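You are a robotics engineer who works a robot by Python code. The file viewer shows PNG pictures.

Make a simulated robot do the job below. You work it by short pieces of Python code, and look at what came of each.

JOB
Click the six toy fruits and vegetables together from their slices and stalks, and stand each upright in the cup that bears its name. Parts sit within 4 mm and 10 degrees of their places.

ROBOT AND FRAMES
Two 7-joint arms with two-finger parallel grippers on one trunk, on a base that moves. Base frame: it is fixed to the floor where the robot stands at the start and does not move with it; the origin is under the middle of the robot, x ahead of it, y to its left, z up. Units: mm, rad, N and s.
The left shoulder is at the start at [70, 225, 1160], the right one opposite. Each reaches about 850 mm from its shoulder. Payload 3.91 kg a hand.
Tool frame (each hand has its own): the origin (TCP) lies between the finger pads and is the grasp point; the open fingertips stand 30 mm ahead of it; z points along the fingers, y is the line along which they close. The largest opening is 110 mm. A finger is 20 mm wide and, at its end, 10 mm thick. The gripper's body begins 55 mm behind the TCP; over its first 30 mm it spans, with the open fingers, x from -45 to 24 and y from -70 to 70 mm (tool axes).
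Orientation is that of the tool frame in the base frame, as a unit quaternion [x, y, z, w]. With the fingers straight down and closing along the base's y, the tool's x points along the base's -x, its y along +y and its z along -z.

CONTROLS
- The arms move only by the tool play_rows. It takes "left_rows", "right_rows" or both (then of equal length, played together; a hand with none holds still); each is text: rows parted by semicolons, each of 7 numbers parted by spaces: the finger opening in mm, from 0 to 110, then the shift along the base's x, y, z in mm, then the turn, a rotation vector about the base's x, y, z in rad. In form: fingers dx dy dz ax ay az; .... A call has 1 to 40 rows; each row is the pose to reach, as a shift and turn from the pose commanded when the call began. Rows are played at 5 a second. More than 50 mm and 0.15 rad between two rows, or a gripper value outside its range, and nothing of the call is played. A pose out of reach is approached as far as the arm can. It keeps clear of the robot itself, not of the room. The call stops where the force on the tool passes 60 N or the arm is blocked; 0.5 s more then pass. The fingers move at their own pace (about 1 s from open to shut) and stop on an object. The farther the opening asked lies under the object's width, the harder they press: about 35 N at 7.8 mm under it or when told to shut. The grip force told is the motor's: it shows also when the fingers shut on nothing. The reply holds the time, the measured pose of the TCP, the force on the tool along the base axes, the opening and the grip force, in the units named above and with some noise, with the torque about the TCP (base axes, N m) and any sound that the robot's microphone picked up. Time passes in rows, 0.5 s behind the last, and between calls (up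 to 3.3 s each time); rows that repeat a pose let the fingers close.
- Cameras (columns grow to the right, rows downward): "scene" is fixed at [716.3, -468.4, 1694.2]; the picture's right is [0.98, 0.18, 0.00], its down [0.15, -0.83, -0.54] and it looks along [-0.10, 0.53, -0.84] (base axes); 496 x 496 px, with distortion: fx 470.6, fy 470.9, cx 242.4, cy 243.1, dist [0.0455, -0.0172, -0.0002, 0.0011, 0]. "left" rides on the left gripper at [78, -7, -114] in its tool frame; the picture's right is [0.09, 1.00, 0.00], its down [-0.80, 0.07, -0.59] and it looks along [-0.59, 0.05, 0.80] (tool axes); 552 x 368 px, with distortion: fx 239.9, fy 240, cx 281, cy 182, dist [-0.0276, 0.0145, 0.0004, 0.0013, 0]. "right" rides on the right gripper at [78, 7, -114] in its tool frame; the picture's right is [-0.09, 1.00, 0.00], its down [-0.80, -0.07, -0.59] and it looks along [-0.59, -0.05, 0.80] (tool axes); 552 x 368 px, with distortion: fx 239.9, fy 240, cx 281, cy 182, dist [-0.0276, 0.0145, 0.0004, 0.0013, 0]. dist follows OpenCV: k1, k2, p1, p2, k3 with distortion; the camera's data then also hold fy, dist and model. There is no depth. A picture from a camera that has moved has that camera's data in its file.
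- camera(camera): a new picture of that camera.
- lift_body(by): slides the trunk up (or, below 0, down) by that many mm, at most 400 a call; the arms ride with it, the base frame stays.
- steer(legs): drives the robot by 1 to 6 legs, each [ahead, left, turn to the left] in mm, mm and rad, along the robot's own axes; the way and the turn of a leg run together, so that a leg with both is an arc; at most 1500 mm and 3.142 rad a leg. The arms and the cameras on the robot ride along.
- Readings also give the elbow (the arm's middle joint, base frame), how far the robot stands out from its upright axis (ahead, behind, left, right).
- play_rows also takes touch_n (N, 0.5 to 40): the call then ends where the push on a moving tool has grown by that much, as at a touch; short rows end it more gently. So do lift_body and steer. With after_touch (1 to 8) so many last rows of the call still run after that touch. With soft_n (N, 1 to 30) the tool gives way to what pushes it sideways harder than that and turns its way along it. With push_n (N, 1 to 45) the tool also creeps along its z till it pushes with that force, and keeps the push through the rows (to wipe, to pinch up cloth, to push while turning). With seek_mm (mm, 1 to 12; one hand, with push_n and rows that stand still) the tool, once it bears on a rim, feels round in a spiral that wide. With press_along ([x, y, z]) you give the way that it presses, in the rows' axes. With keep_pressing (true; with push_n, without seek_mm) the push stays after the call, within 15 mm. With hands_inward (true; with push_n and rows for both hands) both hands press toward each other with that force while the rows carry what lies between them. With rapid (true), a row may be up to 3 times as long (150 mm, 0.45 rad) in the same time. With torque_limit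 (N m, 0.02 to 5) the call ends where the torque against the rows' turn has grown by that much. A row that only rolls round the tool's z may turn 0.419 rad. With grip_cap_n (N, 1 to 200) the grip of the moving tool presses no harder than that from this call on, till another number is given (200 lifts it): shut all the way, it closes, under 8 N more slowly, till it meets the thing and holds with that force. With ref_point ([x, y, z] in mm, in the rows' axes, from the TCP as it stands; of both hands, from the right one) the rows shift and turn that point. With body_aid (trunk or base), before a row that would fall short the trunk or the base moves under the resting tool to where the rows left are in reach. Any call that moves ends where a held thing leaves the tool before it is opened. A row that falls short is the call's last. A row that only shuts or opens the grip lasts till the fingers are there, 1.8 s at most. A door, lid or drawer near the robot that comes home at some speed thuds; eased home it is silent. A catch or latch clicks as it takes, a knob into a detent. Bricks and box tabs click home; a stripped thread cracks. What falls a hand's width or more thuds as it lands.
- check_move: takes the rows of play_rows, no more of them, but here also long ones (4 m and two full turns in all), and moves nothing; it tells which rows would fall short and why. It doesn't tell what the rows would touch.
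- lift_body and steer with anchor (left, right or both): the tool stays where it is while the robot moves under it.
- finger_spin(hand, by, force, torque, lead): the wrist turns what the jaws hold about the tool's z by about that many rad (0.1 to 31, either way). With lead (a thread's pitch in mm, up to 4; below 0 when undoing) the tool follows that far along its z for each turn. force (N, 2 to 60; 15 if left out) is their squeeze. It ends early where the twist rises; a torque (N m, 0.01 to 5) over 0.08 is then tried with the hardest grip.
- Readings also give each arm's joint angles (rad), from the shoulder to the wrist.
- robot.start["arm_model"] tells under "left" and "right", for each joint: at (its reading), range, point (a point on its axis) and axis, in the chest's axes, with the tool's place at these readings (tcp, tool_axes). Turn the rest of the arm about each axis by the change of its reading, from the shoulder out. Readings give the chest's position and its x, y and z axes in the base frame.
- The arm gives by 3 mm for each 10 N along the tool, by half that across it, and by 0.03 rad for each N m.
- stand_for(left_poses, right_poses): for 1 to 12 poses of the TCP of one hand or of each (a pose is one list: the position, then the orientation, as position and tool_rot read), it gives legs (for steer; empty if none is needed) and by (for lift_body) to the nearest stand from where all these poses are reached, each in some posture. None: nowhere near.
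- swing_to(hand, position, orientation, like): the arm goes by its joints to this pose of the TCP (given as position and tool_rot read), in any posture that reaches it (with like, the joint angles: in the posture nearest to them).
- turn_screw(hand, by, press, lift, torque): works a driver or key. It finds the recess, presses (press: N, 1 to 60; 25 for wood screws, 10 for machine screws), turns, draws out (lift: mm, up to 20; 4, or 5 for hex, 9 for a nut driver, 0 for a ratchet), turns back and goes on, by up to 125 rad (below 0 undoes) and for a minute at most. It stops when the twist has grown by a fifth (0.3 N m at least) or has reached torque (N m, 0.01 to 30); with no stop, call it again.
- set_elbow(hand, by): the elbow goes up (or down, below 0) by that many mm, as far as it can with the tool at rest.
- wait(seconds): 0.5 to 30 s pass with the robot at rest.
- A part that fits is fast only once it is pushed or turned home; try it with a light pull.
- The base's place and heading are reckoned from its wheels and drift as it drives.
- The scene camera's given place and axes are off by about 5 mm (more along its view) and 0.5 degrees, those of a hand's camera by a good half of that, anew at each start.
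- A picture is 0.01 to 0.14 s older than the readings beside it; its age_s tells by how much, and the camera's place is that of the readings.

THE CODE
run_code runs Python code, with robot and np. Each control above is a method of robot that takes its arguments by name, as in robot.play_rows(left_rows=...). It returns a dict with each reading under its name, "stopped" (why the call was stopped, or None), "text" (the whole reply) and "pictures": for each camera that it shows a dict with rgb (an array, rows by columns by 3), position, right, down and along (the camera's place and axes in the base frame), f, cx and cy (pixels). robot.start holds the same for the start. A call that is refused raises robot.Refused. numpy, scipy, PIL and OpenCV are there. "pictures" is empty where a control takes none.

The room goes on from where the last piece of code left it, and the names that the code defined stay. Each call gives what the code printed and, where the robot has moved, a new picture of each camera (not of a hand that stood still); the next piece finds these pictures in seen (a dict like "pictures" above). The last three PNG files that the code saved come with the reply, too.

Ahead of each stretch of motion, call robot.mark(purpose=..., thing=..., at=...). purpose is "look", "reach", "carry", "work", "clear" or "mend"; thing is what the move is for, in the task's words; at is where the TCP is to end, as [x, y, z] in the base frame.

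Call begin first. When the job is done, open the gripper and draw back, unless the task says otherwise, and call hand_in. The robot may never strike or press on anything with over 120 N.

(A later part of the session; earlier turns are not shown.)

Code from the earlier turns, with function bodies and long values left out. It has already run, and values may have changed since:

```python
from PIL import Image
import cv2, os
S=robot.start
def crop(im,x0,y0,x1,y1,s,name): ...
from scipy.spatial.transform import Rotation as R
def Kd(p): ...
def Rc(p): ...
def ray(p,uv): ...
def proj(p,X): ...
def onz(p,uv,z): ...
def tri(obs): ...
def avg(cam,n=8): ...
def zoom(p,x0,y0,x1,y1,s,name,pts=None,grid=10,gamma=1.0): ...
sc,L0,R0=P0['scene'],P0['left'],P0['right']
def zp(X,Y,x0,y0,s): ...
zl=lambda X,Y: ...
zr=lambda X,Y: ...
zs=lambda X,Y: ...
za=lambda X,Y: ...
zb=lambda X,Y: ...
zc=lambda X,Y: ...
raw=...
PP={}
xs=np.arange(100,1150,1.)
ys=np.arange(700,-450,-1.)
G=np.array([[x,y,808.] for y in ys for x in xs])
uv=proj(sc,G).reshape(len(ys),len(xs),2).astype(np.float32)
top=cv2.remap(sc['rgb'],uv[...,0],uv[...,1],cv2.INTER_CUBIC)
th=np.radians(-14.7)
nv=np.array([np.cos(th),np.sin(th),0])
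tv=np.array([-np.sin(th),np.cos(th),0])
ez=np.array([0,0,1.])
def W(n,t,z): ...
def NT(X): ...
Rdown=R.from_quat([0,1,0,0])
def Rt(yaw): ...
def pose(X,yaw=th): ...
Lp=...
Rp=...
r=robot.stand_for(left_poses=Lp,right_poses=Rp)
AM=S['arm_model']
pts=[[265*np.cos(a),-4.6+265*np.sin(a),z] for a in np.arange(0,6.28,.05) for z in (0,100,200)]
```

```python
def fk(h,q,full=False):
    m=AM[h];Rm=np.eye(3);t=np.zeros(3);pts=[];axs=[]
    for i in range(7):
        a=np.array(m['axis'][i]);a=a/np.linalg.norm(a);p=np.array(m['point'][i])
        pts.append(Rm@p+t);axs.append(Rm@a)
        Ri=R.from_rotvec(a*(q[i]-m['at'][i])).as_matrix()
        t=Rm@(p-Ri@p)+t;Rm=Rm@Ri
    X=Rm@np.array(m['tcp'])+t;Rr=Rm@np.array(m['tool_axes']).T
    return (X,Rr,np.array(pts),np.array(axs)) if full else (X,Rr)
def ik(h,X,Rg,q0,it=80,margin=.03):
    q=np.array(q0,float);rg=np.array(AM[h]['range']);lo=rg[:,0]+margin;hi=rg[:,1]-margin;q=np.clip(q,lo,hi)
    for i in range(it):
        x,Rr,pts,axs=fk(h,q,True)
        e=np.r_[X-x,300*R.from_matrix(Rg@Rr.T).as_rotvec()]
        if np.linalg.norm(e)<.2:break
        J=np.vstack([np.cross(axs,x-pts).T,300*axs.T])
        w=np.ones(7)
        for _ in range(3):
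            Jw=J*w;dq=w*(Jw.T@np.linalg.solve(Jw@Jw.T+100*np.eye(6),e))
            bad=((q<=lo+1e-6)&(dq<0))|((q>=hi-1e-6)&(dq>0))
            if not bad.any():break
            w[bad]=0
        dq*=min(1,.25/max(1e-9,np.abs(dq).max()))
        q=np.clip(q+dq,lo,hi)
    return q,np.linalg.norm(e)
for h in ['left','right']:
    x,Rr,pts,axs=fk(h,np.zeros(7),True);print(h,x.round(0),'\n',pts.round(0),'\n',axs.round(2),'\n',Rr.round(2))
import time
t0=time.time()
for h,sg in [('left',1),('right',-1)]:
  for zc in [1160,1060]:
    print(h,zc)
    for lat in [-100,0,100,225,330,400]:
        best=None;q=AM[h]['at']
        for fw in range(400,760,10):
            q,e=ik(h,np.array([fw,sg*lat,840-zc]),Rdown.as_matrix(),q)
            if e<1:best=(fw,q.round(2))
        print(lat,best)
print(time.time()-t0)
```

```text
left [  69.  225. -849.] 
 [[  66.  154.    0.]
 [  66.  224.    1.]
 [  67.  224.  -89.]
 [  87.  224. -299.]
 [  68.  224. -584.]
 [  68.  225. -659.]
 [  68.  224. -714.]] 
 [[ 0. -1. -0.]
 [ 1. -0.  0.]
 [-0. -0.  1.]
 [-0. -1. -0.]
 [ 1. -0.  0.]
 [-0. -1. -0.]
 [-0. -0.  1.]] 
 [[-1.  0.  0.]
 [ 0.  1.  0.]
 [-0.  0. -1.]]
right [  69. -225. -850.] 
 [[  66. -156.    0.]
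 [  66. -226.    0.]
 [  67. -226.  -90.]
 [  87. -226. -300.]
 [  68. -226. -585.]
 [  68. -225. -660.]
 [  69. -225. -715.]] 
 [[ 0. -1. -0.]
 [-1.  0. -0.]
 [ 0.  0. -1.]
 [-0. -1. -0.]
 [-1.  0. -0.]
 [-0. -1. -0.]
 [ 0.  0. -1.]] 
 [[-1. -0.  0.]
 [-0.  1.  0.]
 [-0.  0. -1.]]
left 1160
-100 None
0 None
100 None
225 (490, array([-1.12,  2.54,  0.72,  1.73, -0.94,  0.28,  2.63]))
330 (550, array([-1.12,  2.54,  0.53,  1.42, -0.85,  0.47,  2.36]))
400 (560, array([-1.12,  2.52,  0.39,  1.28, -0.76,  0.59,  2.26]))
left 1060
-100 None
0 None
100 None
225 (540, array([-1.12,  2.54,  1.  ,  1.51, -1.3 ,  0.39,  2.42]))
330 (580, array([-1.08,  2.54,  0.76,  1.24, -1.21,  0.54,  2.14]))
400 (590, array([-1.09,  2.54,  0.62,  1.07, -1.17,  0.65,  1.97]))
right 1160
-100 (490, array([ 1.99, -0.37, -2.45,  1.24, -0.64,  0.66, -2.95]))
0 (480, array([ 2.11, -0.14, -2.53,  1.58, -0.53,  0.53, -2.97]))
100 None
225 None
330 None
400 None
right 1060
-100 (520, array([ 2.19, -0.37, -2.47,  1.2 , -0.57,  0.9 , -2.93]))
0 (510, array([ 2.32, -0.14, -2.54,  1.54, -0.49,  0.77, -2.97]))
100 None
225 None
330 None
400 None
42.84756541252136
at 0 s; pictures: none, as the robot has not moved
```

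```python
def rod(a,t):
    K=np.array([[0,-a[2],a[1]],[a[2],0,-a[0]],[-a[1],a[0],0]]);return np.eye(3)+np.sin(t)*K+(1-np.cos(t))*K@K
AMn={h:dict(a=[np.array(a)/np.linalg.norm(a) for a in AM[h]['axis']],p=np.array(AM[h]['point']),at=np.array(AM[h]['at']),tcp=np.array(AM[h]['tcp']),T=np.array(AM[h]['tool_axes']).T,rg=np.array(AM[h]['range'])) for h in AM}
def fk(h,q,full=False):
    m=AMn[h];Rm=np.eye(3);t=np.zeros(3);pts=np.zeros((7,3));axs=np.zeros((7,3))
    for i in range(7):
        a=m['a'][i];p=m['p'][i]
        pts[i]=Rm@p+t;axs[i]=Rm@a
        Ri=rod(a,q[i]-m['at'][i])
        t=Rm@(p-Ri@p)+t;Rm=Rm@Ri
    X=Rm@m['tcp']+t;Rr=Rm@m['T']
    return (X,Rr,pts,axs) if full else (X,Rr)
def ik(h,X,Rg,q0,it=40,margin=.03):
    q=np.array(q0,float);rg=AMn[h]['rg'];lo=rg[:,0]+margin;hi=rg[:,1]-margin;q=np.clip(q,lo,hi)
    for i in range(it):
        x,Rr,pts,axs=fk(h,q,True)
        e=np.r_[X-x,300*cv2.Rodrigues(Rg@Rr.T)[0].ravel()]
        if np.linalg.norm(e)<.3:break
        J=np.vstack([np.cross(axs,x-pts).T,300*axs.T])
        w=np.ones(7)
        for _ in range(3):
            Jw=J*w;dq=w*(Jw.T@np.linalg.solve(Jw@Jw.T+50*np.eye(6),e))
            bad=((q<=lo+1e-6)&(dq<0))|((q>=hi-1e-6)&(dq>0))
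            if not bad.any():break
            w[bad]=0
        dq*=min(1,.3/max(1e-9,np.abs(dq).max()))
        q=np.clip(q+dq,lo,hi)
    return q,np.linalg.norm(e)
n0,t0_=220,322
Lk=['melon_bot','apple_top','pap_top','carrot_bot','pine_crown','aub_stalk','pine_top','melon_stalk','aub_mid','aub_bot','pine_bot']
Rk=['carrot_top','melon_top','apple_bot','apple_stalk','pap_bot','pap_mid','aub_top','pine_mid','carrot_stalk']
cups=[k for k in PP if k.startswith('cup')]
for zc in [1160]:
  for h,ks in [('left',Lk+cups),('right',Rk+cups)]:
    for k in ks:
        a=NT(PP[k]);X=np.array([a[0]-n0-4,a[1]-t0_,840-zc])
        q,e=ik(h,X,Rdown.as_matrix(),[.6,.6,-.6,1.1,0,-1.3,0])
        q2,e2=ik(h,X,Rdown.as_matrix(),AM[h]['at'],it=60)
        print(h,k,X.round(0),q.round(2),round(e,1),'elbow',fk(h,q,True)[2][3].round(0),'| cur',round(e2,1))
```

```text
left melon_bot [ 449.  373. -320.] [ 0.15 -0.02  0.44  1.89 -0.19 -1.98 -0.27] 28.9 elbow [ 131.  228. -293.] | cur 0.0
left apple_top [ 479.  289. -320.] [ 0.15  0.08  0.09  1.86  0.16 -1.98 -0.24] 27.5 elbow [ 133.  250. -292.] | cur 0.0
left pap_top [ 598.  400. -320.] [ 0.69  0.19  0.32  1.15 -0.23 -1.87 -0.14] 0.0 elbow [ 268.  286. -213.] | cur 25.5
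left carrot_bot [ 365.  218. -320.] [-0.25  0.02 -0.04  2.28  0.04 -1.98  0.01] 30.6 elbow [  12.  230. -295.] | cur 0.1
left pine_crown [ 559.  292. -320.] [ 0.48  0.06  0.12  1.49 -0.   -1.98 -0.14] 0.6 elbow [ 224.  246. -255.] | cur 15.8
left aub_stalk [ 623.  334. -320.] [ 0.73  0.12  0.2   1.11 -0.16 -1.85 -0.07] 0.0 elbow [ 279.  264. -208.] | cur 49.8
left pine_top [ 638.  272. -320.] [ 0.76  0.05  0.09  1.07 -0.1  -1.83 -0.01] 0.1 elbow [ 287.  241. -203.] | cur 73.9
left melon_stalk [ 622.  201. -320.] [ 0.69 -0.03 -0.02  1.18 -0.02 -1.87  0.06] 0.1 elbow [ 272.  215. -218.] | cur 85.7
left aub_mid [ 520.  205. -320.] [ 0.32  0.05 -0.13  1.7   0.22 -1.98 -0.09] 17.1 elbow [ 179.  237. -278.] | cur 25.2
left aub_bot [ 602.  121. -320.] [ 0.64 -0.11 -0.17  1.24  0.06 -1.9   0.14] 0.0 elbow [ 261.  188. -226.] | cur 109.7
left pine_bot [ 604.   19. -320.] [ 0.73 -0.24 -0.32  1.06  0.16 -1.83  0.24] 0.0 elbow [ 275.  146. -201.] | cur 166.5
left cup_melon [ 412.   98. -320.] [-0.04 -0.11 -0.24  2.04 -0.26 -1.98  0.48] 31.6 elbow [  76.  187. -298.] | cur 44.3
left cup_apple [ 412.   -0. -320.] [ 0.08 -0.15 -0.48  1.88 -0.21 -1.98  0.69] 28.0 elbow [ 109.  171. -292.] | cur 113.2
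left cup_pap [ 411.  -97. -320.] [ 0.25 -0.29 -0.65  1.62 -0.17 -1.98  0.86] 11.6 elbow [ 153.  126. -270.] | cur 186.1
left cup_pine [ 507.   98. -320.] [ 0.31 -0.16 -0.17  1.67 -0.23 -1.98  0.42] 15.4 elbow [ 175.  174. -275.] | cur 76.0
left cup_aub [ 506.    1. -320.] [ 0.43 -0.21 -0.42  1.51 -0.   -1.98  0.47] 2.3 elbow [ 204.  154. -257.] | cur 136.8
left cup_carrot [ 506.  -97. -320.] [ 0.55 -0.36 -0.55  1.25  0.06 -1.9   0.59] 0.0 elbow [ 226.  109. -226.] | cur 205.0
right carrot_top [ 632.  -59. -320.] [ 0.8  -0.21 -0.23  0.96  0.12 -1.79  0.19] 0.0 elbow [ 291. -160. -188.] | cur 102.6
right melon_top [ 622. -182. -320.] [ 0.69 -0.05 -0.06  1.18 -0.   -1.87  0.08] 0.1 elbow [ 273. -210. -217.] | cur 160.1
right apple_bot [ 624. -266. -320.] [ 0.7   0.04  0.09  1.17 -0.09 -1.87 -0.  ] 0.1 elbow [ 275. -239. -216.] | cur 201.9
right apple_stalk [ 650. -333. -320.] [ 0.83  0.13  0.16  0.93 -0.15 -1.78 -0.06] 0.0 elbow [ 300. -269. -184.] | cur 248.4
right pap_bot [ 525. -230. -320.] [ 0.34  0.08 -0.09  1.67  0.25 -1.98 -0.16] 15.2 elbow [ 186. -247. -275.] | cur 135.0
right pap_mid [ 589. -383. -320.] [ 0.64  0.15  0.31  1.23 -0.21 -1.9  -0.13] 0.0 elbow [ 259. -277. -225.] | cur 247.3
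right aub_top [ 413. -230. -320.] [-0.09  0.11 -0.08  2.12  0.23 -1.98 -0.12] 34.6 elbow [  61. -257. -299.] | cur 94.4
right pine_mid [ 440. -300. -320.] [ 0.01  0.07  0.13  2.01  0.15 -1.98 -0.27] 34.4 elbow [  90. -248. -299.] | cur 144.9
right carrot_stalk [ 341. -357. -320.] [-0.2  -0.18  0.48  2.27 -0.16 -1.98 -0.38] 38.2 elbow [  26. -180. -294.] | cur 147.7
right cup_melon [ 412.   98. -320.] [ 0.26 -0.3  -0.65  1.61 -0.17 -1.98  0.86] 10.8 elbow [ 155. -126. -269.] | cur 0.0
right cup_apple [ 412.   -0. -320.] [ 0.09 -0.15 -0.48  1.88 -0.21 -1.98  0.69] 27.9 elbow [ 110. -173. -292.] | cur 0.0
right cup_pap [ 411.  -97. -320.] [-0.04 -0.11 -0.25  2.04 -0.26 -1.98  0.48] 31.8 elbow [  76. -189. -298.] | cur 16.6
right cup_pine [ 507.   98. -320.] [ 0.56 -0.36 -0.56  1.23  0.1  -1.89  0.56] 0.0 elbow [ 229. -110. -224.] | cur 3.2
right cup_aub [ 506.    1. -320.] [ 0.43 -0.21 -0.43  1.5  -0.   -1.98  0.48] 1.7 elbow [ 206. -154. -256.] | cur 12.1
right cup_carrot [ 506.  -97. -320.] [ 0.3  -0.16 -0.18  1.67 -0.23 -1.98  0.42] 15.7 elbow [ 174. -175. -276.] | cur 56.7
at 0 s; pictures: none, as the robot has not moved
```

```python
# analytic sweep over the elbow swivel (ideal model at zero pose)
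def sols(h,X,Rg):
    sg=1 if h=='left' else -1
    Sh=np.array([66.5,225.*sg,0]);out=[]
    zt=Rg[:,2];W6=X-190*zt
    for q7 in np.arange(-2.95,2.96,.05):
        F6=Rg@Rdown.as_matrix().T@rod(np.array([0,0,1.*sg]),-q7)
        for q6 in np.arange(-1.98,1.99,.04):
            pass
    return out
rng=np.random.default_rng(0)
def margin(h,q):
    rg=AMn[h]['rg'];return np.min(np.minimum(q-rg[:,0],rg[:,1]-q))
def manifold(h,X,Rg,n=25):
    out=[];rg=AMn[h]['rg']
    for i in range(n):
        q,e=ik(h,X,Rg,rng.uniform(rg[:,0],rg[:,1])*[1,1,1,.7,.7,.8,.6],it=50)
        if e<.5: out.append(q)
    return out
def swiv(h,q):
    x,Rr,p,a=fk(h,q,True);d=p[5]-p[1];d/=np.linalg.norm(d);e=p[3]-p[1];e-=d*(e@d)
    dn=-ez-d*(-ez@d);dn/=np.linalg.norm(dn);o=np.cross(d,dn)*(1 if h=='left' else -1)
    return np.degrees(np.arctan2(e@o,e@dn))
t0=time.time()
for zc in [1160,1240]:
  for h,ks in [('right',['apple_stalk','pap_bot','carrot_stalk','cup_melon','cup_pap','cup_pine'])]:
    for k in ks:
        a=NT(PP[k]);X=np.array([a[0]-n0-4,a[1]-t0_,840-zc])
        so=sorted(manifold(h,X,Rdown.as_matrix(),30),key=lambda q:swiv(h,q))
        print(zc,h,k,X.round(0))
        last=-999
        for q in so:
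            s=swiv(h,q)
            if s-last>12: print('   ',int(s),q.round(2),round(margin(h,q),2));last=s
print(time.time()-t0)
```

```text
1160 right apple_stalk [ 650. -333. -320.]
    -169 [ 1.52  0.21 -2.22  0.26 -1.33  0.61  1.71] 0.14
    0 [ 0.84  0.13  0.18  0.93 -0.21 -1.78 -0.01] 0.23
    21 [ 1.05  0.24  0.23  0.54 -1.15 -1.66  0.83] 0.32
    162 [ 1.7   0.31 -2.54  0.68 -0.99  0.77  2.12] 0.03
1160 right pap_bot [ 525. -230. -320.]
    105 [ 1.51  0.72 -1.66  1.46 -1.44 -0.03  2.31] 0.03
    120 [ 1.74  0.67 -2.02  1.51 -1.24  0.15  2.4 ] 0.23
1160 right carrot_stalk [ 341. -357. -320.]
    -152 [ 2.27 -0.13  2.53  2.22  0.54  0.17  2.9 ] 0.03
    101 [ 1.15  1.47 -1.34  2.13 -1.44 -0.13  2.22] 0.03
    122 [-0.56  1.91  0.19  2.17 -1.09  0.02  2.31] 0.34
    145 [-0.51  2.3  -0.08  2.21 -0.67  0.14  2.45] 0.27
    160 [-0.55  2.54 -0.2   2.22 -0.39  0.19  2.55] 0.03
1160 right cup_melon [ 412.   98. -320.]
    159 [ 2.15 -0.37 -2.4   1.57 -0.51  0.54 -2.71] 0.03
1160 right cup_pap [ 411.  -97. -320.]
    104 [ 1.55  0.56 -1.73  1.89 -1.41 -0.07  2.9 ] 0.05
1160 right cup_pine [ 507.   98. -320.]
    0 [ 0.55 -0.37 -0.52  1.23 -0.01 -1.89  0.64] 0.03
    115 [ 1.51 -0.22 -1.72  0.86 -1.44  0.05  2.66] 0.03
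1240 right apple_stalk [ 650. -333. -400.]
    -179 [ 1.45  0.22 -2.53  0.39 -0.91  0.81  2.1 ] 0.03
    -156 [ 1.39  0.17 -2.51  0.25 -0.99  0.84  2.  ] 0.06
    -130 [ 1.24  0.07  0.48  0.07  1.   -1.06 -1.16] 0.03
    -77 [ 1.14  0.04  0.36  0.23  0.99 -1.19 -1.14] 0.2
    -40 [ 1.03  0.04  0.22  0.41  0.9  -1.35 -1.03] 0.37
    -1 [ 0.81  0.13  0.12  0.74  0.07 -1.57 -0.24] 0.44
    20 [ 0.91  0.23  0.09  0.56 -0.71 -1.47  0.47] 0.53
    63 [ 1.09  0.29 -0.15  0.29 -0.97 -1.25  0.75] 0.26
    131 [ 1.22  0.28 -0.36  0.07 -1.   -1.06  0.8 ] 0.03
1240 right pap_bot [ 525. -230. -400.]
    -16 [ 0.45 -0.19  0.46  1.37 -1.2  -1.95  0.83] 0.05
    2 [ 0.29  0.04 -0.06  1.53  0.2  -1.83 -0.15] 0.18
    16 [ 0.46  0.21 -0.46  1.36  1.23 -1.96 -0.87] 0.04
    93 [ 1.16  0.66 -1.36  1.29 -1.44 -0.3   2.15] 0.03
1240 right carrot_stalk [ 341. -357. -400.]
    -13 [-0.06 -0.28  0.68  2.07 -0.58 -1.9  -0.15] 0.11
    10 [-0.25  0.08  0.26  2.08  0.46 -1.89 -0.67] 0.12
    26 [-0.24  0.34  0.04  2.03  1.03 -1.97 -0.95] 0.03
    94 [ 0.25  1.29 -0.57  1.98 -1.39 -0.37  2.06] 0.07
    115 [ 1.69  1.36 -2.21  2.02 -1.09 -0.19  2.17] 0.36
    130 [-0.99  1.98  0.33  2.05 -0.85 -0.09  2.28] 0.16
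1240 right cup_melon [ 412.   98. -400.]
    -5 [ 0.23 -0.31 -0.54  1.43 -0.59 -1.83  1.18] 0.09
    16 [ 0.53 -0.22 -1.14  1.23  1.36 -1.98 -0.23] 0.03
    94 [ 1.25 -0.1  -1.64  1.21 -1.42 -0.28  2.87] 0.04
    143 [ 1.78 -0.31 -2.33  1.39 -0.78  0.33 -2.95] 0.05
1240 right cup_pap [ 411.  -97. -400.]
    -21 [ 0.   -0.34  0.03  1.81 -0.99 -1.98  0.92] 0.03
    5 [ 0.03  0.08 -0.46  1.88  0.27 -1.88  0.2 ] 0.12
    92 [ 1.2   0.54 -1.57  1.73 -1.43 -0.34  2.73] 0.04
1240 right cup_pine [ 507.   98. -400.]
    -1 [ 0.54 -0.37 -0.65  1.03  0.56 -1.69  0.17] 0.03
    93 [ 1.19 -0.28 -1.33  0.58 -1.43 -0.48  2.35] 0.03
    112 [ 1.32 -0.28 -1.69  0.66 -1.35 -0.11  2.52] 0.12
    126 [ 1.42 -0.3  -1.95  0.74 -1.24  0.14  2.66] 0.11
6.6682727336883545
at 0 s; pictures: none, as the robot has not moved
```

```python
def null_walk(h,X,Rg,q,steps=60,d=.06):
    out=[q]
    for sgn in (1,-1):
        qq=q.copy();prev=None
        for i in range(steps):
            x,Rr,pts,axs=fk(h,qq,True);J=np.vstack([np.cross(axs,x-pts).T,300*axs.T])
            nvv=np.linalg.svd(J)[2][-1]
            if prev is None: nvv*=sgn
            elif nvv@prev<0: nvv=-nvv
            prev=nvv
            q2,e=ik(h,X,Rg,qq+d*nvv,it=8,margin=0.)
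            if e>.5 or margin(h,q2)<.005:break
            qq=q2;out.append(qq)
    return out
def bestm(h,X,Rg,seeds):
    best=(-1,None)
    for s in seeds:
        q,e=ik(h,X,Rg,s,it=60)
        if e<.5:
            for qq in null_walk(h,X,Rg,q,25,.08):
                m=margin(h,qq)
                if m>best[0]:best=(m,qq)
            break
    return best
seedsU=[[1.74,.67,-2.02,1.51,-1.24,.15,-2.0],[1.6,.2,-2.3,.8,-1.,.6,-2.3],[2,0,-2.3,1.5,-.7,.4,-1.3]]
Ry=Rt(-np.pi/2).as_matrix()
t0=time.time()
for zc in [1120,1200,1280]:
    print('zc',zc)
    for k,zs_ in [('apple_stalk',(840,950)),('carrot_top',(840,950)),('pap_mid',(840,)),('carrot_stalk',(840,960)),('cup_melon',(870,970)),('cup_pap',(850,970)),('cup_pine',(870,970)),('cup_aub',(870,970))]:
        for z in zs_:
            a=NT(PP[k]);X=np.array([a[0]-n0-4,a[1]-t0_,z-zc])
            m,q=bestm('right',X,Ry,seedsU)
            m2,q2=bestm('right',X,Rdown.as_matrix(),[[.5,0,0,1.3,0,-1.8,0],[.3,-.3,-.5,1.4,0,-1.8,.5]])
            print('  ',k,z,round(m,2),None if q is None else q.round(2),'| down',round(m2,2))
print(time.time()-t0)
```

```text
zc 1120
   apple_stalk 840 0.18 [ 1.71  0.31 -2.35  0.57 -1.24  0.69 -2.82] | down 0.18
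   apple_stalk 950 -1 None | down -1
   carrot_top 840 0.25 [ 1.72 -0.12 -2.29  0.64 -1.22  0.67 -2.31] | down 0.13
   carrot_top 950 0.15 [ 1.94 -0.17 -2.4   0.65 -1.31  0.93 -2.36] | down -1
   pap_mid 840 0.26 [ 1.87  0.65 -2.31  1.06 -1.2   0.47 -2.74] | down -1
   carrot_stalk 840 0.04 [ 2.4   1.44 -2.52  2.19 -1.43  0.01 -2.44] | down -1
   carrot_stalk 960 -1 None | down -1
   cup_melon 870 0.28 [ 1.96 -0.13 -1.95  1.53 -1.15  0.41 -1.48] | down -1
   cup_melon 970 0.29 [ 2.23 -0.11 -1.93  1.54 -1.15  0.67 -1.47] | down -1
   cup_pap 850 0.39 [ 2.05  0.45 -2.15  2.   -1.07  0.25 -1.66] | down -1
   cup_pap 970 0.39 [ 2.42  0.44 -2.17  2.02 -1.07  0.6  -1.64] | down -1
   cup_pine 870 0.17 [ 1.83 -0.23 -1.97  1.03 -1.3   0.45 -1.87] | down -1
   cup_pine 970 0.14 [ 2.1  -0.26 -2.04  1.04 -1.31  0.74 -1.86] | down -1
   cup_aub 870 0.4 [ 2.01  0.04 -2.16  1.44 -1.06  0.51 -1.74] | down -1
   cup_aub 970 0.37 [ 2.26  0.02 -2.19  1.45 -1.06  0.75 -1.74] | down -1
zc 1200
   apple_stalk 840 0.19 [ 1.51  0.24 -2.38  0.4  -1.11  0.71 -2.79] | down 0.47
   apple_stalk 950 0.17 [ 1.77  0.31 -2.4   0.6  -1.27  0.74 -2.82] | down 0.08
   carrot_top 840 0.21 [ 1.53 -0.19 -2.35  0.46 -1.12  0.65 -2.32] | down 0.29
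   carrot_top 950 0.24 [ 1.8  -0.12 -2.31  0.68 -1.23  0.73 -2.29] | down 0.07
   pap_mid 840 0.28 [ 1.68  0.63 -2.27  0.97 -1.07  0.42 -2.72] | down 0.21
   carrot_stalk 840 0.26 [ 1.88  1.41 -2.27  2.09 -1.21 -0.15 -2.51] | down -1
   carrot_stalk 960 -1 None | down -1
   cup_melon 870 0.27 [ 1.7  -0.13 -1.95  1.43 -1.2   0.19 -1.57] | down -1
   cup_melon 970 0.29 [ 2.   -0.12 -1.93  1.53 -1.18  0.45 -1.48] | down -1
   cup_pap 850 0.4 [ 1.81  0.43 -2.16  1.9  -1.04  0.06 -1.72] | down -1
   cup_pap 970 0.38 [ 2.17  0.45 -2.14  2.02 -1.09  0.36 -1.64] | down -1
   cup_pine 870 0.16 [ 1.6  -0.24 -1.92  0.92 -1.3   0.24 -1.95] | down 0.07
   cup_pine 970 0.17 [ 1.89 -0.23 -2.    1.05 -1.29  0.52 -1.85] | down -1
   cup_aub 870 0.4 [ 1.8   0.03 -2.16  1.36 -1.04  0.35 -1.79] | down 0.05
   cup_aub 970 0.38 [ 2.04  0.05 -2.15  1.44 -1.08  0.54 -1.75] | down -1
zc 1280
   apple_stalk 840 -1 None | down 0.54
   apple_stalk 950 0.19 [ 1.6   0.29 -2.37  0.51 -1.14  0.69 -2.77] | down 0.36
   carrot_top 840 -1 None | down 0.27
   carrot_top 950 0.25 [ 1.6  -0.16 -2.29  0.54 -1.18  0.63 -2.33] | down 0.25
   pap_mid 840 0.27 [ 1.47  0.54 -2.25  0.77 -0.95  0.43 -2.74] | down 0.52
   carrot_stalk 840 0.42 [ 1.48  1.31 -2.11  1.93 -0.98 -0.23 -2.58] | down 0.25
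   carrot_stalk 960 0.15 [ 2.15  1.44 -2.4   2.15 -1.32 -0.07 -2.47] | down -1
   cup_melon 870 0.25 [ 1.44 -0.15 -1.93  1.26 -1.21 -0.02 -1.71] | down 0.2
   cup_melon 970 0.27 [ 1.77 -0.13 -1.96  1.46 -1.18  0.25 -1.54] | down -1
   cup_pap 850 0.44 [ 1.54  0.42 -2.11  1.73 -1.03 -0.11 -1.85] | down 0.21
   cup_pap 970 0.41 [ 1.93  0.44 -2.16  1.95 -1.06  0.15 -1.68] | down -1
   cup_pine 870 0.11 [ 1.28 -0.29 -1.64  0.61 -1.35 -0.17 -2.25] | down 0.06
   cup_pine 970 0.16 [ 1.66 -0.24 -1.95  0.96 -1.29  0.3  -1.92] | down 0.07
   cup_aub 870 0.41 [ 1.56  0.01 -2.12  1.19 -1.05  0.19 -1.91] | down 0.24
   cup_aub 970 0.4 [ 1.84  0.04 -2.14  1.38 -1.07  0.37 -1.79] | down -1
3.5735836029052734
at 0 s; pictures: none, as the robot has not moved
```

```python
goal=W(220,322,0);x0,y0,h0=S['robot x, y, heading']
dth=th-h0
d=rod(ez,-h0-dth/2)@(goal-np.array([x0,y0,0]))/np.sinc(dth/2/np.pi)
print(goal,d,dth)
tcpL=goal+rod(ez,th)@np.array([450,248,1095])
robot.mark(purpose='reach',thing='toy fruit slices on the board',at=[float(v) for v in tcpL])
r=robot.steer(legs=[[float(d[0]),float(d[1]),float(dth)]]);print(r['text'])
```

```text
[294.50896377 255.63346859   0.        ] [259.5535175  296.73366048   0.        ] -0.2555634000431664
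time: 2.9
left_position: [789.4, 374.4, 1096.8]
left_tool_rot: [0.131, 0.991, -0.001, -0.002]
left_contact_force: [0.1, -0.1, 1.2]
left_torque: [0.01, 0.03, 0.01]
left_opening: 110.2
left_grasp_force: 0.1
left_joint angles: [-0.405, 2.522, 0.663, 1.873, -1.269, 0.803, 2.52]
left_elbow: [571.6, 585.5, 1383.4]
right_position: [638.5, 113.6, 1155.9]
right_tool_rot: [0.13, 0.991, -0.001, -0.002]
right_contact_force: [0.3, 0.0, 0.2]
right_torque: [0.01, -0.03, 0.0]
right_opening: 110.1
right_grasp_force: 0.0
right_joint angles: [2.948, 0.244, -2.258, 1.957, -0.785, 1.129, -3.007]
right_elbow: [350.4, -50.6, 1446.9]
trunk travel left (down, up): [-655.0, 285.0]
robot x, y, heading: [290.5, 256.7, -0.267]
stands out: [504.0, 265.0, 471.0, 351.0]
chest position: [296.6, 256.6, 1160.1]
chest axes: [[0.9659, -0.259, -0.0039], [0.259, 0.9659, -0.0014], [0.0041, 0.0003, 1.0]]
at 3 s; pictures: scene, right, left
```

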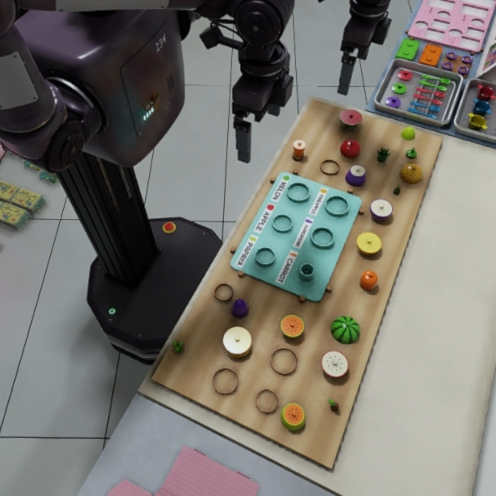

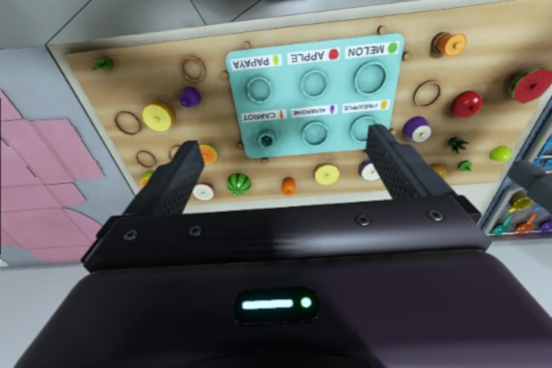

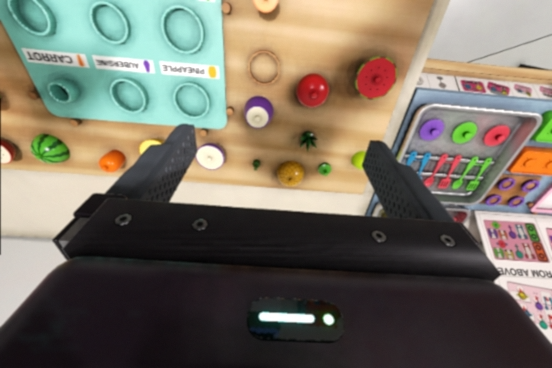

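```python
P1={c:avg(c,10) for c in ['scene','left','right']}
L1,R1=P1['left'],P1['right']
rr=[robot.camera(camera='left') for i in range(6)]
for q in rr: print(q['left_position'],q['left_tool_rot'],q['pictures']['left']['position'],q['pictures']['left']['along'])
print(type(rr[0]['left_position']), rr[0].keys())
allp=np.array(list(PP.values()))
zoom(L1,0,0,420,200,3.6,'a.png',pts=proj(L1,allp),grid=20)
zoom(R1,80,10,552,210,3.3,'b.png',pts=proj(R1,allp),grid=20)
```

```text
Traceback (most recent call last):
  File "code12", line 5, in <module>
    for q in rr: print(q['left_position'],q['left_tool_rot'],q['pictures']['left']['position'],q['pictures']['left']['along'])
                       ~^^^^^^^^^^^^^^^^^
KeyError: 'left_position'
at 3 s; pictures: none, as the robot has not moved
```

```python
print(rr[0].keys(),rr[0]['text'])
for q in rr: print(q['pictures']['left']['position'],q['pictures']['left']['along'],q['pictures']['left']['right'])
print(r['left_position'],r['left_tool_rot'],r['pictures']['left']['position'],r['pictures']['left']['along'])
allp=np.array(list(PP.values()))
zoom(L1,0,0,420,200,3.6,'a.png',pts=proj(L1,allp),grid=20)
zoom(R1,80,10,552,210,3.3,'b.png',pts=proj(R1,allp),grid=20)
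```

```text
dict_keys(['stopped', 'text', 'taken', 'pictures']) taken
[ 714.5  388.  1209.7] [ 0.5831 -0.1042 -0.8057] [ 0.173   0.9849 -0.0022]
[ 714.5  388.  1209.7] [ 0.5831 -0.1042 -0.8057] [ 0.173   0.9849 -0.0022]
[ 714.5  388.  1209.7] [ 0.5831 -0.1042 -0.8057] [ 0.173   0.9849 -0.0022]
[ 714.5  388.  1209.7] [ 0.5831 -0.1042 -0.8057] [ 0.173   0.9849 -0.0022]
[ 714.5  388.  1209.7] [ 0.5831 -0.1042 -0.8057] [ 0.173   0.9849 -0.0022]
[ 714.5  388.  1209.7] [ 0.5831 -0.1042 -0.8057] [ 0.173   0.9849 -0.0022]
Traceback (most recent call last):
  File "code13", line 4, in <module>
    print(r['left_position'],r['left_tool_rot'],r['pictures']['left']['position'],r['pictures']['left']['along'])
                                                ~~~~~~~~~~~~~^^^^^^^^
KeyError: 'left'
at 3 s; pictures: none, as the robot has not moved
```

```python
print(r['left_position'],r['left_tool_rot'],seen['left']['position'],seen['left']['along'],seen['left']['right'])
allp=np.array(list(PP.values()))
zoom(L1,0,0,420,200,3.6,'a.png',pts=proj(L1,allp),grid=20)
zoom(R1,80,10,552,210,3.3,'b.png',pts=proj(R1,allp),grid=20)
```

```text
[789.4, 374.4, 1096.8] [0.131, 0.991, -0.001, -0.002] [ 714.5  388.  1209.7] [ 0.5831 -0.1042 -0.8057] [ 0.173   0.9849 -0.0022]
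at 3 s; pictures: a.png, b.png
```

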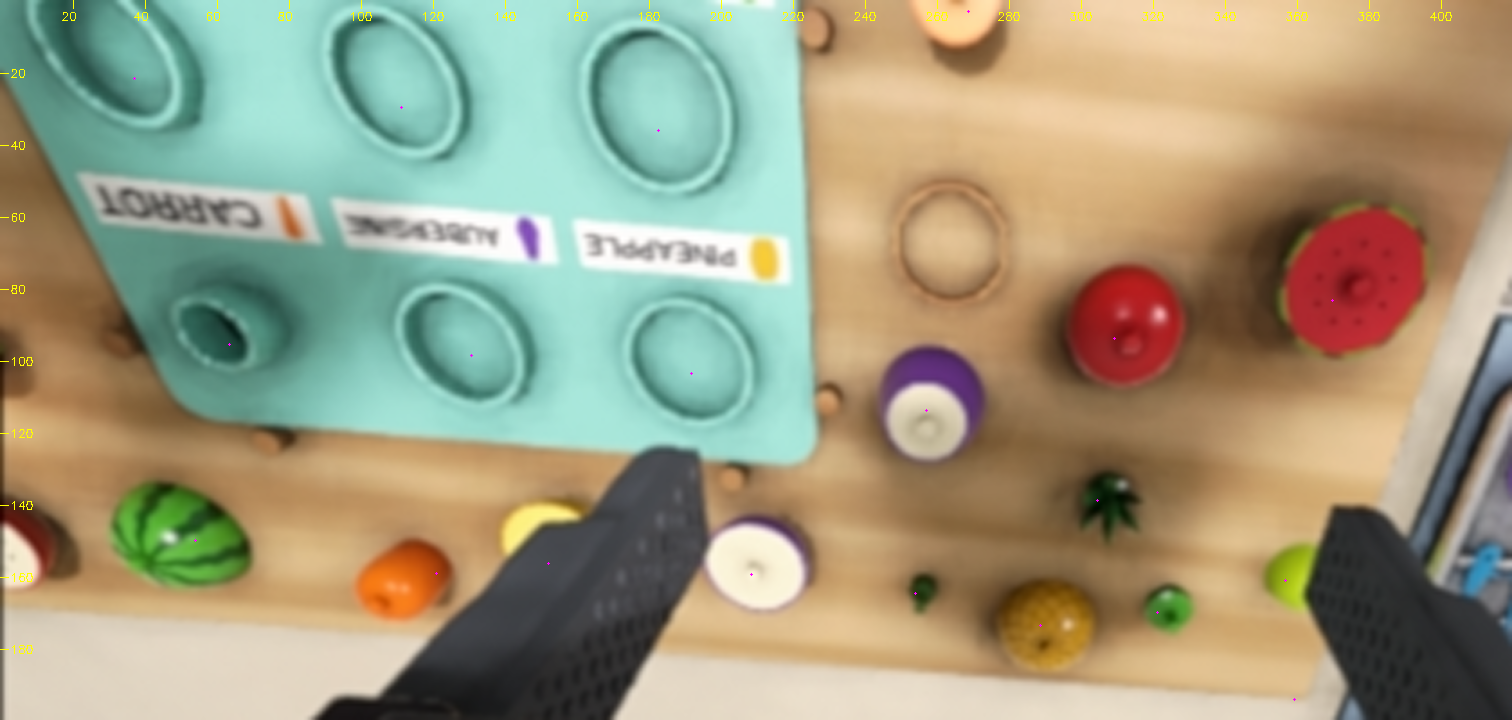

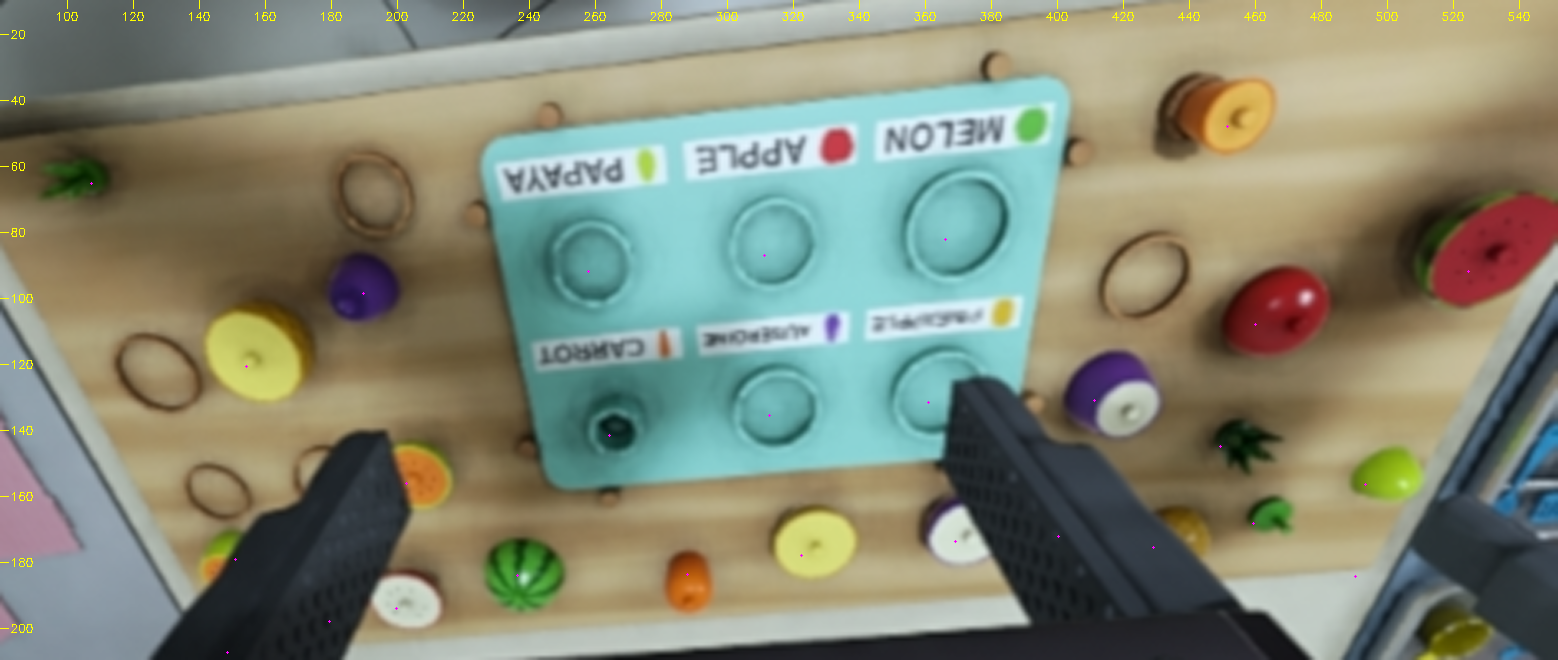

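```python
dia={'melon_bot':58,'apple_top':50,'pap_top':37,'carrot_bot':31,'pine_crown':36,'aub_stalk':27,'pine_top':55,'melon_stalk':15,'aub_mid':50,'aub_bot':52,'pine_bot':55,'carrot_top':37,'melon_top':59,'apple_bot':50,'apple_stalk':24,'pap_bot':46,'pap_mid':46,'aub_top':35,'pine_mid':55,'carrot_stalk':26}
def clear(k,yaw,others):
    Rm=Rt(yaw).as_matrix();o=dia[k]/2+8
    pts=np.array([PP[k]+Rm@[x,s*y,0] for s in (1,-1) for x in (-10,0,10) for y in (o,o+9,o+18)])
    return min(np.min(np.linalg.norm((pts-PP[j])[:,:2],axis=1))-dia[j]/2 for j in others if j!=k)
order=['pap_bot','apple_bot','melon_bot','carrot_bot','aub_bot','pine_bot','aub_mid','pap_mid','pine_mid','aub_top','carrot_top','melon_top','pine_top','apple_top','pap_top','pine_crown','aub_stalk','melon_stalk','carrot_stalk','apple_stalk']
for i,k in enumerate(order[:-1]):
    ys=[-15,-30,-45,-60,-75,-90] if k in Lk else [-90,-105,-120,-135,-150]
    print(k,{y:int(clear(k,th+np.radians(y),order[i:])) for y in ys})
ST={'last':r}
def cur(h):
    q=ST['last'];return np.array(q[h+'_position'],float),R.from_quat(q[h+'_tool_rot'])
def rowtxt(rows): return '; '.join(' '.join(f'{v:.4f}' if i>3 else f'{v:.2f}' for i,v in enumerate(q)) for q in rows)
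p,Q=cur('right')
g=np.r_[PP['pap_bot'][:2],930];rv=(Rt(th+np.radians(-120))*Q.inv()).as_rotvec()
rows=[[70,*((g-p)*s),*(rv*s)] for s in np.linspace(0,1,17)[1:]]
for k,z in [('pap_bot',855),('cup_pap',900),('cup_pap',855),('apple_bot',930),('apple_bot',855),('cup_apple',860),('cup_melon',900),('cup_pine',900),('apple_stalk',840),('carrot_stalk',840)]:
    rows.append([70,*(np.r_[PP[k][:2],z]-p),*rv])
print(robot.check_move(right_rows=rowtxt(rows))['text'])
```

```text
pap_bot {-90: 31, -105: 30, -120: 30, -135: 32, -150: 40}
apple_bot {-90: 45, -105: 35, -120: 23, -135: 11, -150: 8}
melon_bot {-15: 19, -30: 33, -45: 45, -60: 55, -75: 59, -90: 49}
carrot_bot {-15: 74, -30: 68, -45: 66, -60: 67, -75: 66, -90: 69}
aub_bot {-15: 21, -30: 22, -45: 30, -60: 42, -75: 55, -90: 54}
pine_bot {-15: 21, -30: 35, -45: 46, -60: 56, -75: 59, -90: 50}
aub_mid {-15: 25, -30: 26, -45: 27, -60: 35, -75: 42, -90: 43}
pap_mid {-90: 29, -105: 41, -120: 51, -135: 59, -150: 58}
pine_mid {-90: 43, -105: 33, -120: 19, -135: 7, -150: 3}
aub_top {-90: 107, -105: 117, -120: 124, -135: 117, -150: 106}
carrot_top {-90: 84, -105: 81, -120: 72, -135: 61, -150: 53}
melon_top {-90: 129, -105: 117, -120: 103, -135: 92, -150: 86}
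pine_top {-15: 8, -30: 11, -45: 21, -60: 29, -75: 17, -90: 9}
apple_top {-15: 48, -30: 39, -45: 26, -60: 15, -75: 10, -90: 11}
pap_top {-15: 19, -30: 30, -45: 40, -60: 47, -75: 49, -90: 42}
pine_crown {-15: 29, -30: 20, -45: 17, -60: 19, -75: 18, -90: 24}
aub_stalk {-15: 85, -30: 87, -45: 92, -60: 101, -75: 110, -90: 117}
melon_stalk {-15: 488, -30: 489, -45: 493, -60: 499, -75: 507, -90: 512}
carrot_stalk {-90: 258, -105: 257, -120: 260, -135: 265, -150: 273}
every row is in reach
at 3 s; pictures: scene
```

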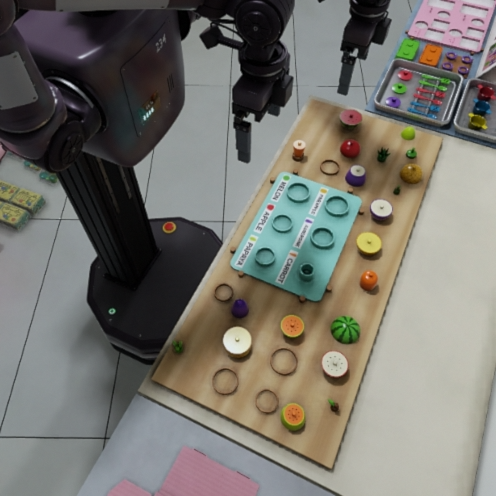

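```python
LOG=[]
def show(q,hs=('left','right')):
    for h in hs:
        Q=R.from_quat(q[h+'_tool_rot']);e=(Q*Rdown.inv()).as_rotvec();zt=Q.apply([0,0,1])
        print(h,'t',q['time'],'pos',q[h+'_position'],'yaw %.1f tilt'%np.degrees(e[2]-th),zt[:2].round(3),'F',q[h+'_contact_force'],'T',q[h+'_torque'],'open',q[h+'_opening'],'grip',q[h+'_grasp_force'],'q',q[h+'_joint angles'])
    extra=[l for l in q['text'].split('\n') if not l.startswith(('left_','right_','time','trunk','robot x','stands','chest'))]
    print('   stopped:',q['stopped'],'| chest z',q['chest position'][2],'|',extra)
def play(hs=None,**kw):
    q=robot.play_rows(**kw);ST['last']=q;LOG.append((kw,q))
    show(q,hs or [h for h in ('left','right') if h+'_rows' in kw]);return q
def spline(pts,rad=40):
    # polyline with rounded corners, densely sampled
    pts=[np.array(p,float) for p in pts];out=[pts[0]]
    for i in range(1,len(pts)-1):
        a,b,c=pts[i-1],pts[i],pts[i+1];la=np.linalg.norm(b-a);lc=np.linalg.norm(c-b)
        rr_=rad[i-1] if np.ndim(rad) else rad
        d1=min(rr_,la*(.5 if i>1 else .8));d2=min(rr_,lc*(.5 if i<len(pts)-2 else .8))
        p0=b+(a-b)/la*d1;p2=b+(c-b)/lc*d2
        for s in np.linspace(0,1,12): out.append((1-s)**2*p0+2*s*(1-s)*b+s*s*p2)
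    out.append(pts[-1]);out=np.array(out)
    L=np.r_[0,np.cumsum(np.linalg.norm(np.diff(out,axis=0),axis=1))]
    return out,L
def profile(n):
    v=np.ones(n)
    if n>=5: v[0]=.45;v[1]=.85;v[-1]=.35;v[-2]=.75
    elif n>=3: v[0]=.7;v[-1]=.5
    return np.cumsum(v)/v.sum()
def path(h,pts,Rg,o0,o1=None,step=40,rad=40,n=None,ostart=0.,oend=1.,rstart=0.,start=None):
    p,Q=start or cur(h);o1=o0 if o1 is None else o1
    P,L=spline([p]+list(pts),rad);rv=(Rg*Q.inv()).as_rotvec();ang=np.linalg.norm(rv)
    if n is None:
        n=1
        while True:
            s=np.r_[0,profile(n)];sr=np.clip((s-rstart)/(1-rstart),0,1)
            if np.diff(s).max()*L[-1]<=step and np.diff(sr).max()*ang<=.14:break
            n+=1
    rows=[]
    for s in profile(n):
        X=np.array([np.interp(s*L[-1],L,P[:,j]) for j in range(3)])
        so=np.clip((s-ostart)/(oend-ostart),0,1);sr=np.clip((s-rstart)/(1-rstart),0,1)
        rows.append([o0+(o1-o0)*so,*(X-p),*(rv*sr)])
    return rows
def mark(purpose,thing,at): robot.mark(purpose=purpose,thing=thing,at=[round(float(v),1) for v in at])
YR=th+np.radians(-108);YL=th+np.radians(-50)
g=np.r_[PP['pap_bot'][:2]+[-3,5],920]
rows=path('right',[g+[0,0,70],g],Rt(YR),110,66,rad=70)
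print(len(rows),robot.check_move(right_rows=rowtxt(rows))['text'])
mark('reach','papaya bottom slice',g)
q=play(right_rows=rowtxt(rows));print(g)
```

```text
16 every row is in reach
right t 7.0 pos [744.5, -96.4, 919.3] yaw -108.1 tilt [-0.003  0.001] F [-0.5, 0.4, -0.3] T [0.0, -0.01, -0.02] open 67.9 grip 0.0 q [2.087, 0.606, -2.264, 1.618, -1.173, 0.4, -1.885]
   stopped: None | chest z 1160.3 | ["right joints allow a turn about the tool's z of: [4.887, -1.222]"]
[744.86716009 -95.84916444 920.        ]
at 7 s; pictures: scene, right
```

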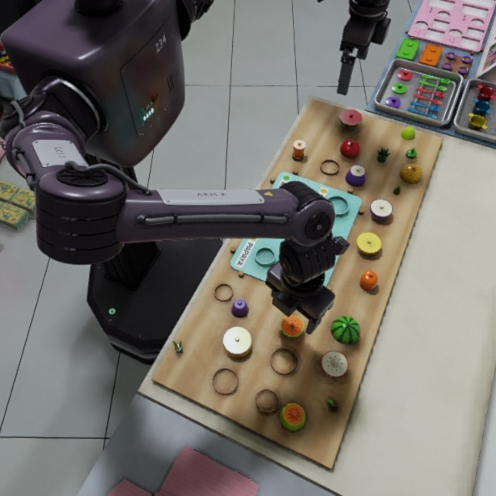

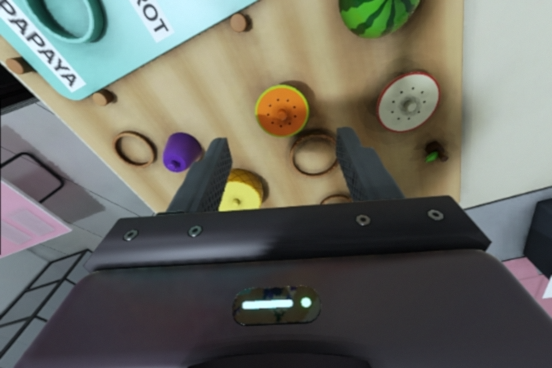

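```python
R2=avg('right',10)
zoom(R2,220,0,470,190,6,'a.png',grid=10)
zoom(R2,0,0,280,215,5,'b.png',grid=10)
```

```text
at 7 s; pictures: a.png, b.png
```

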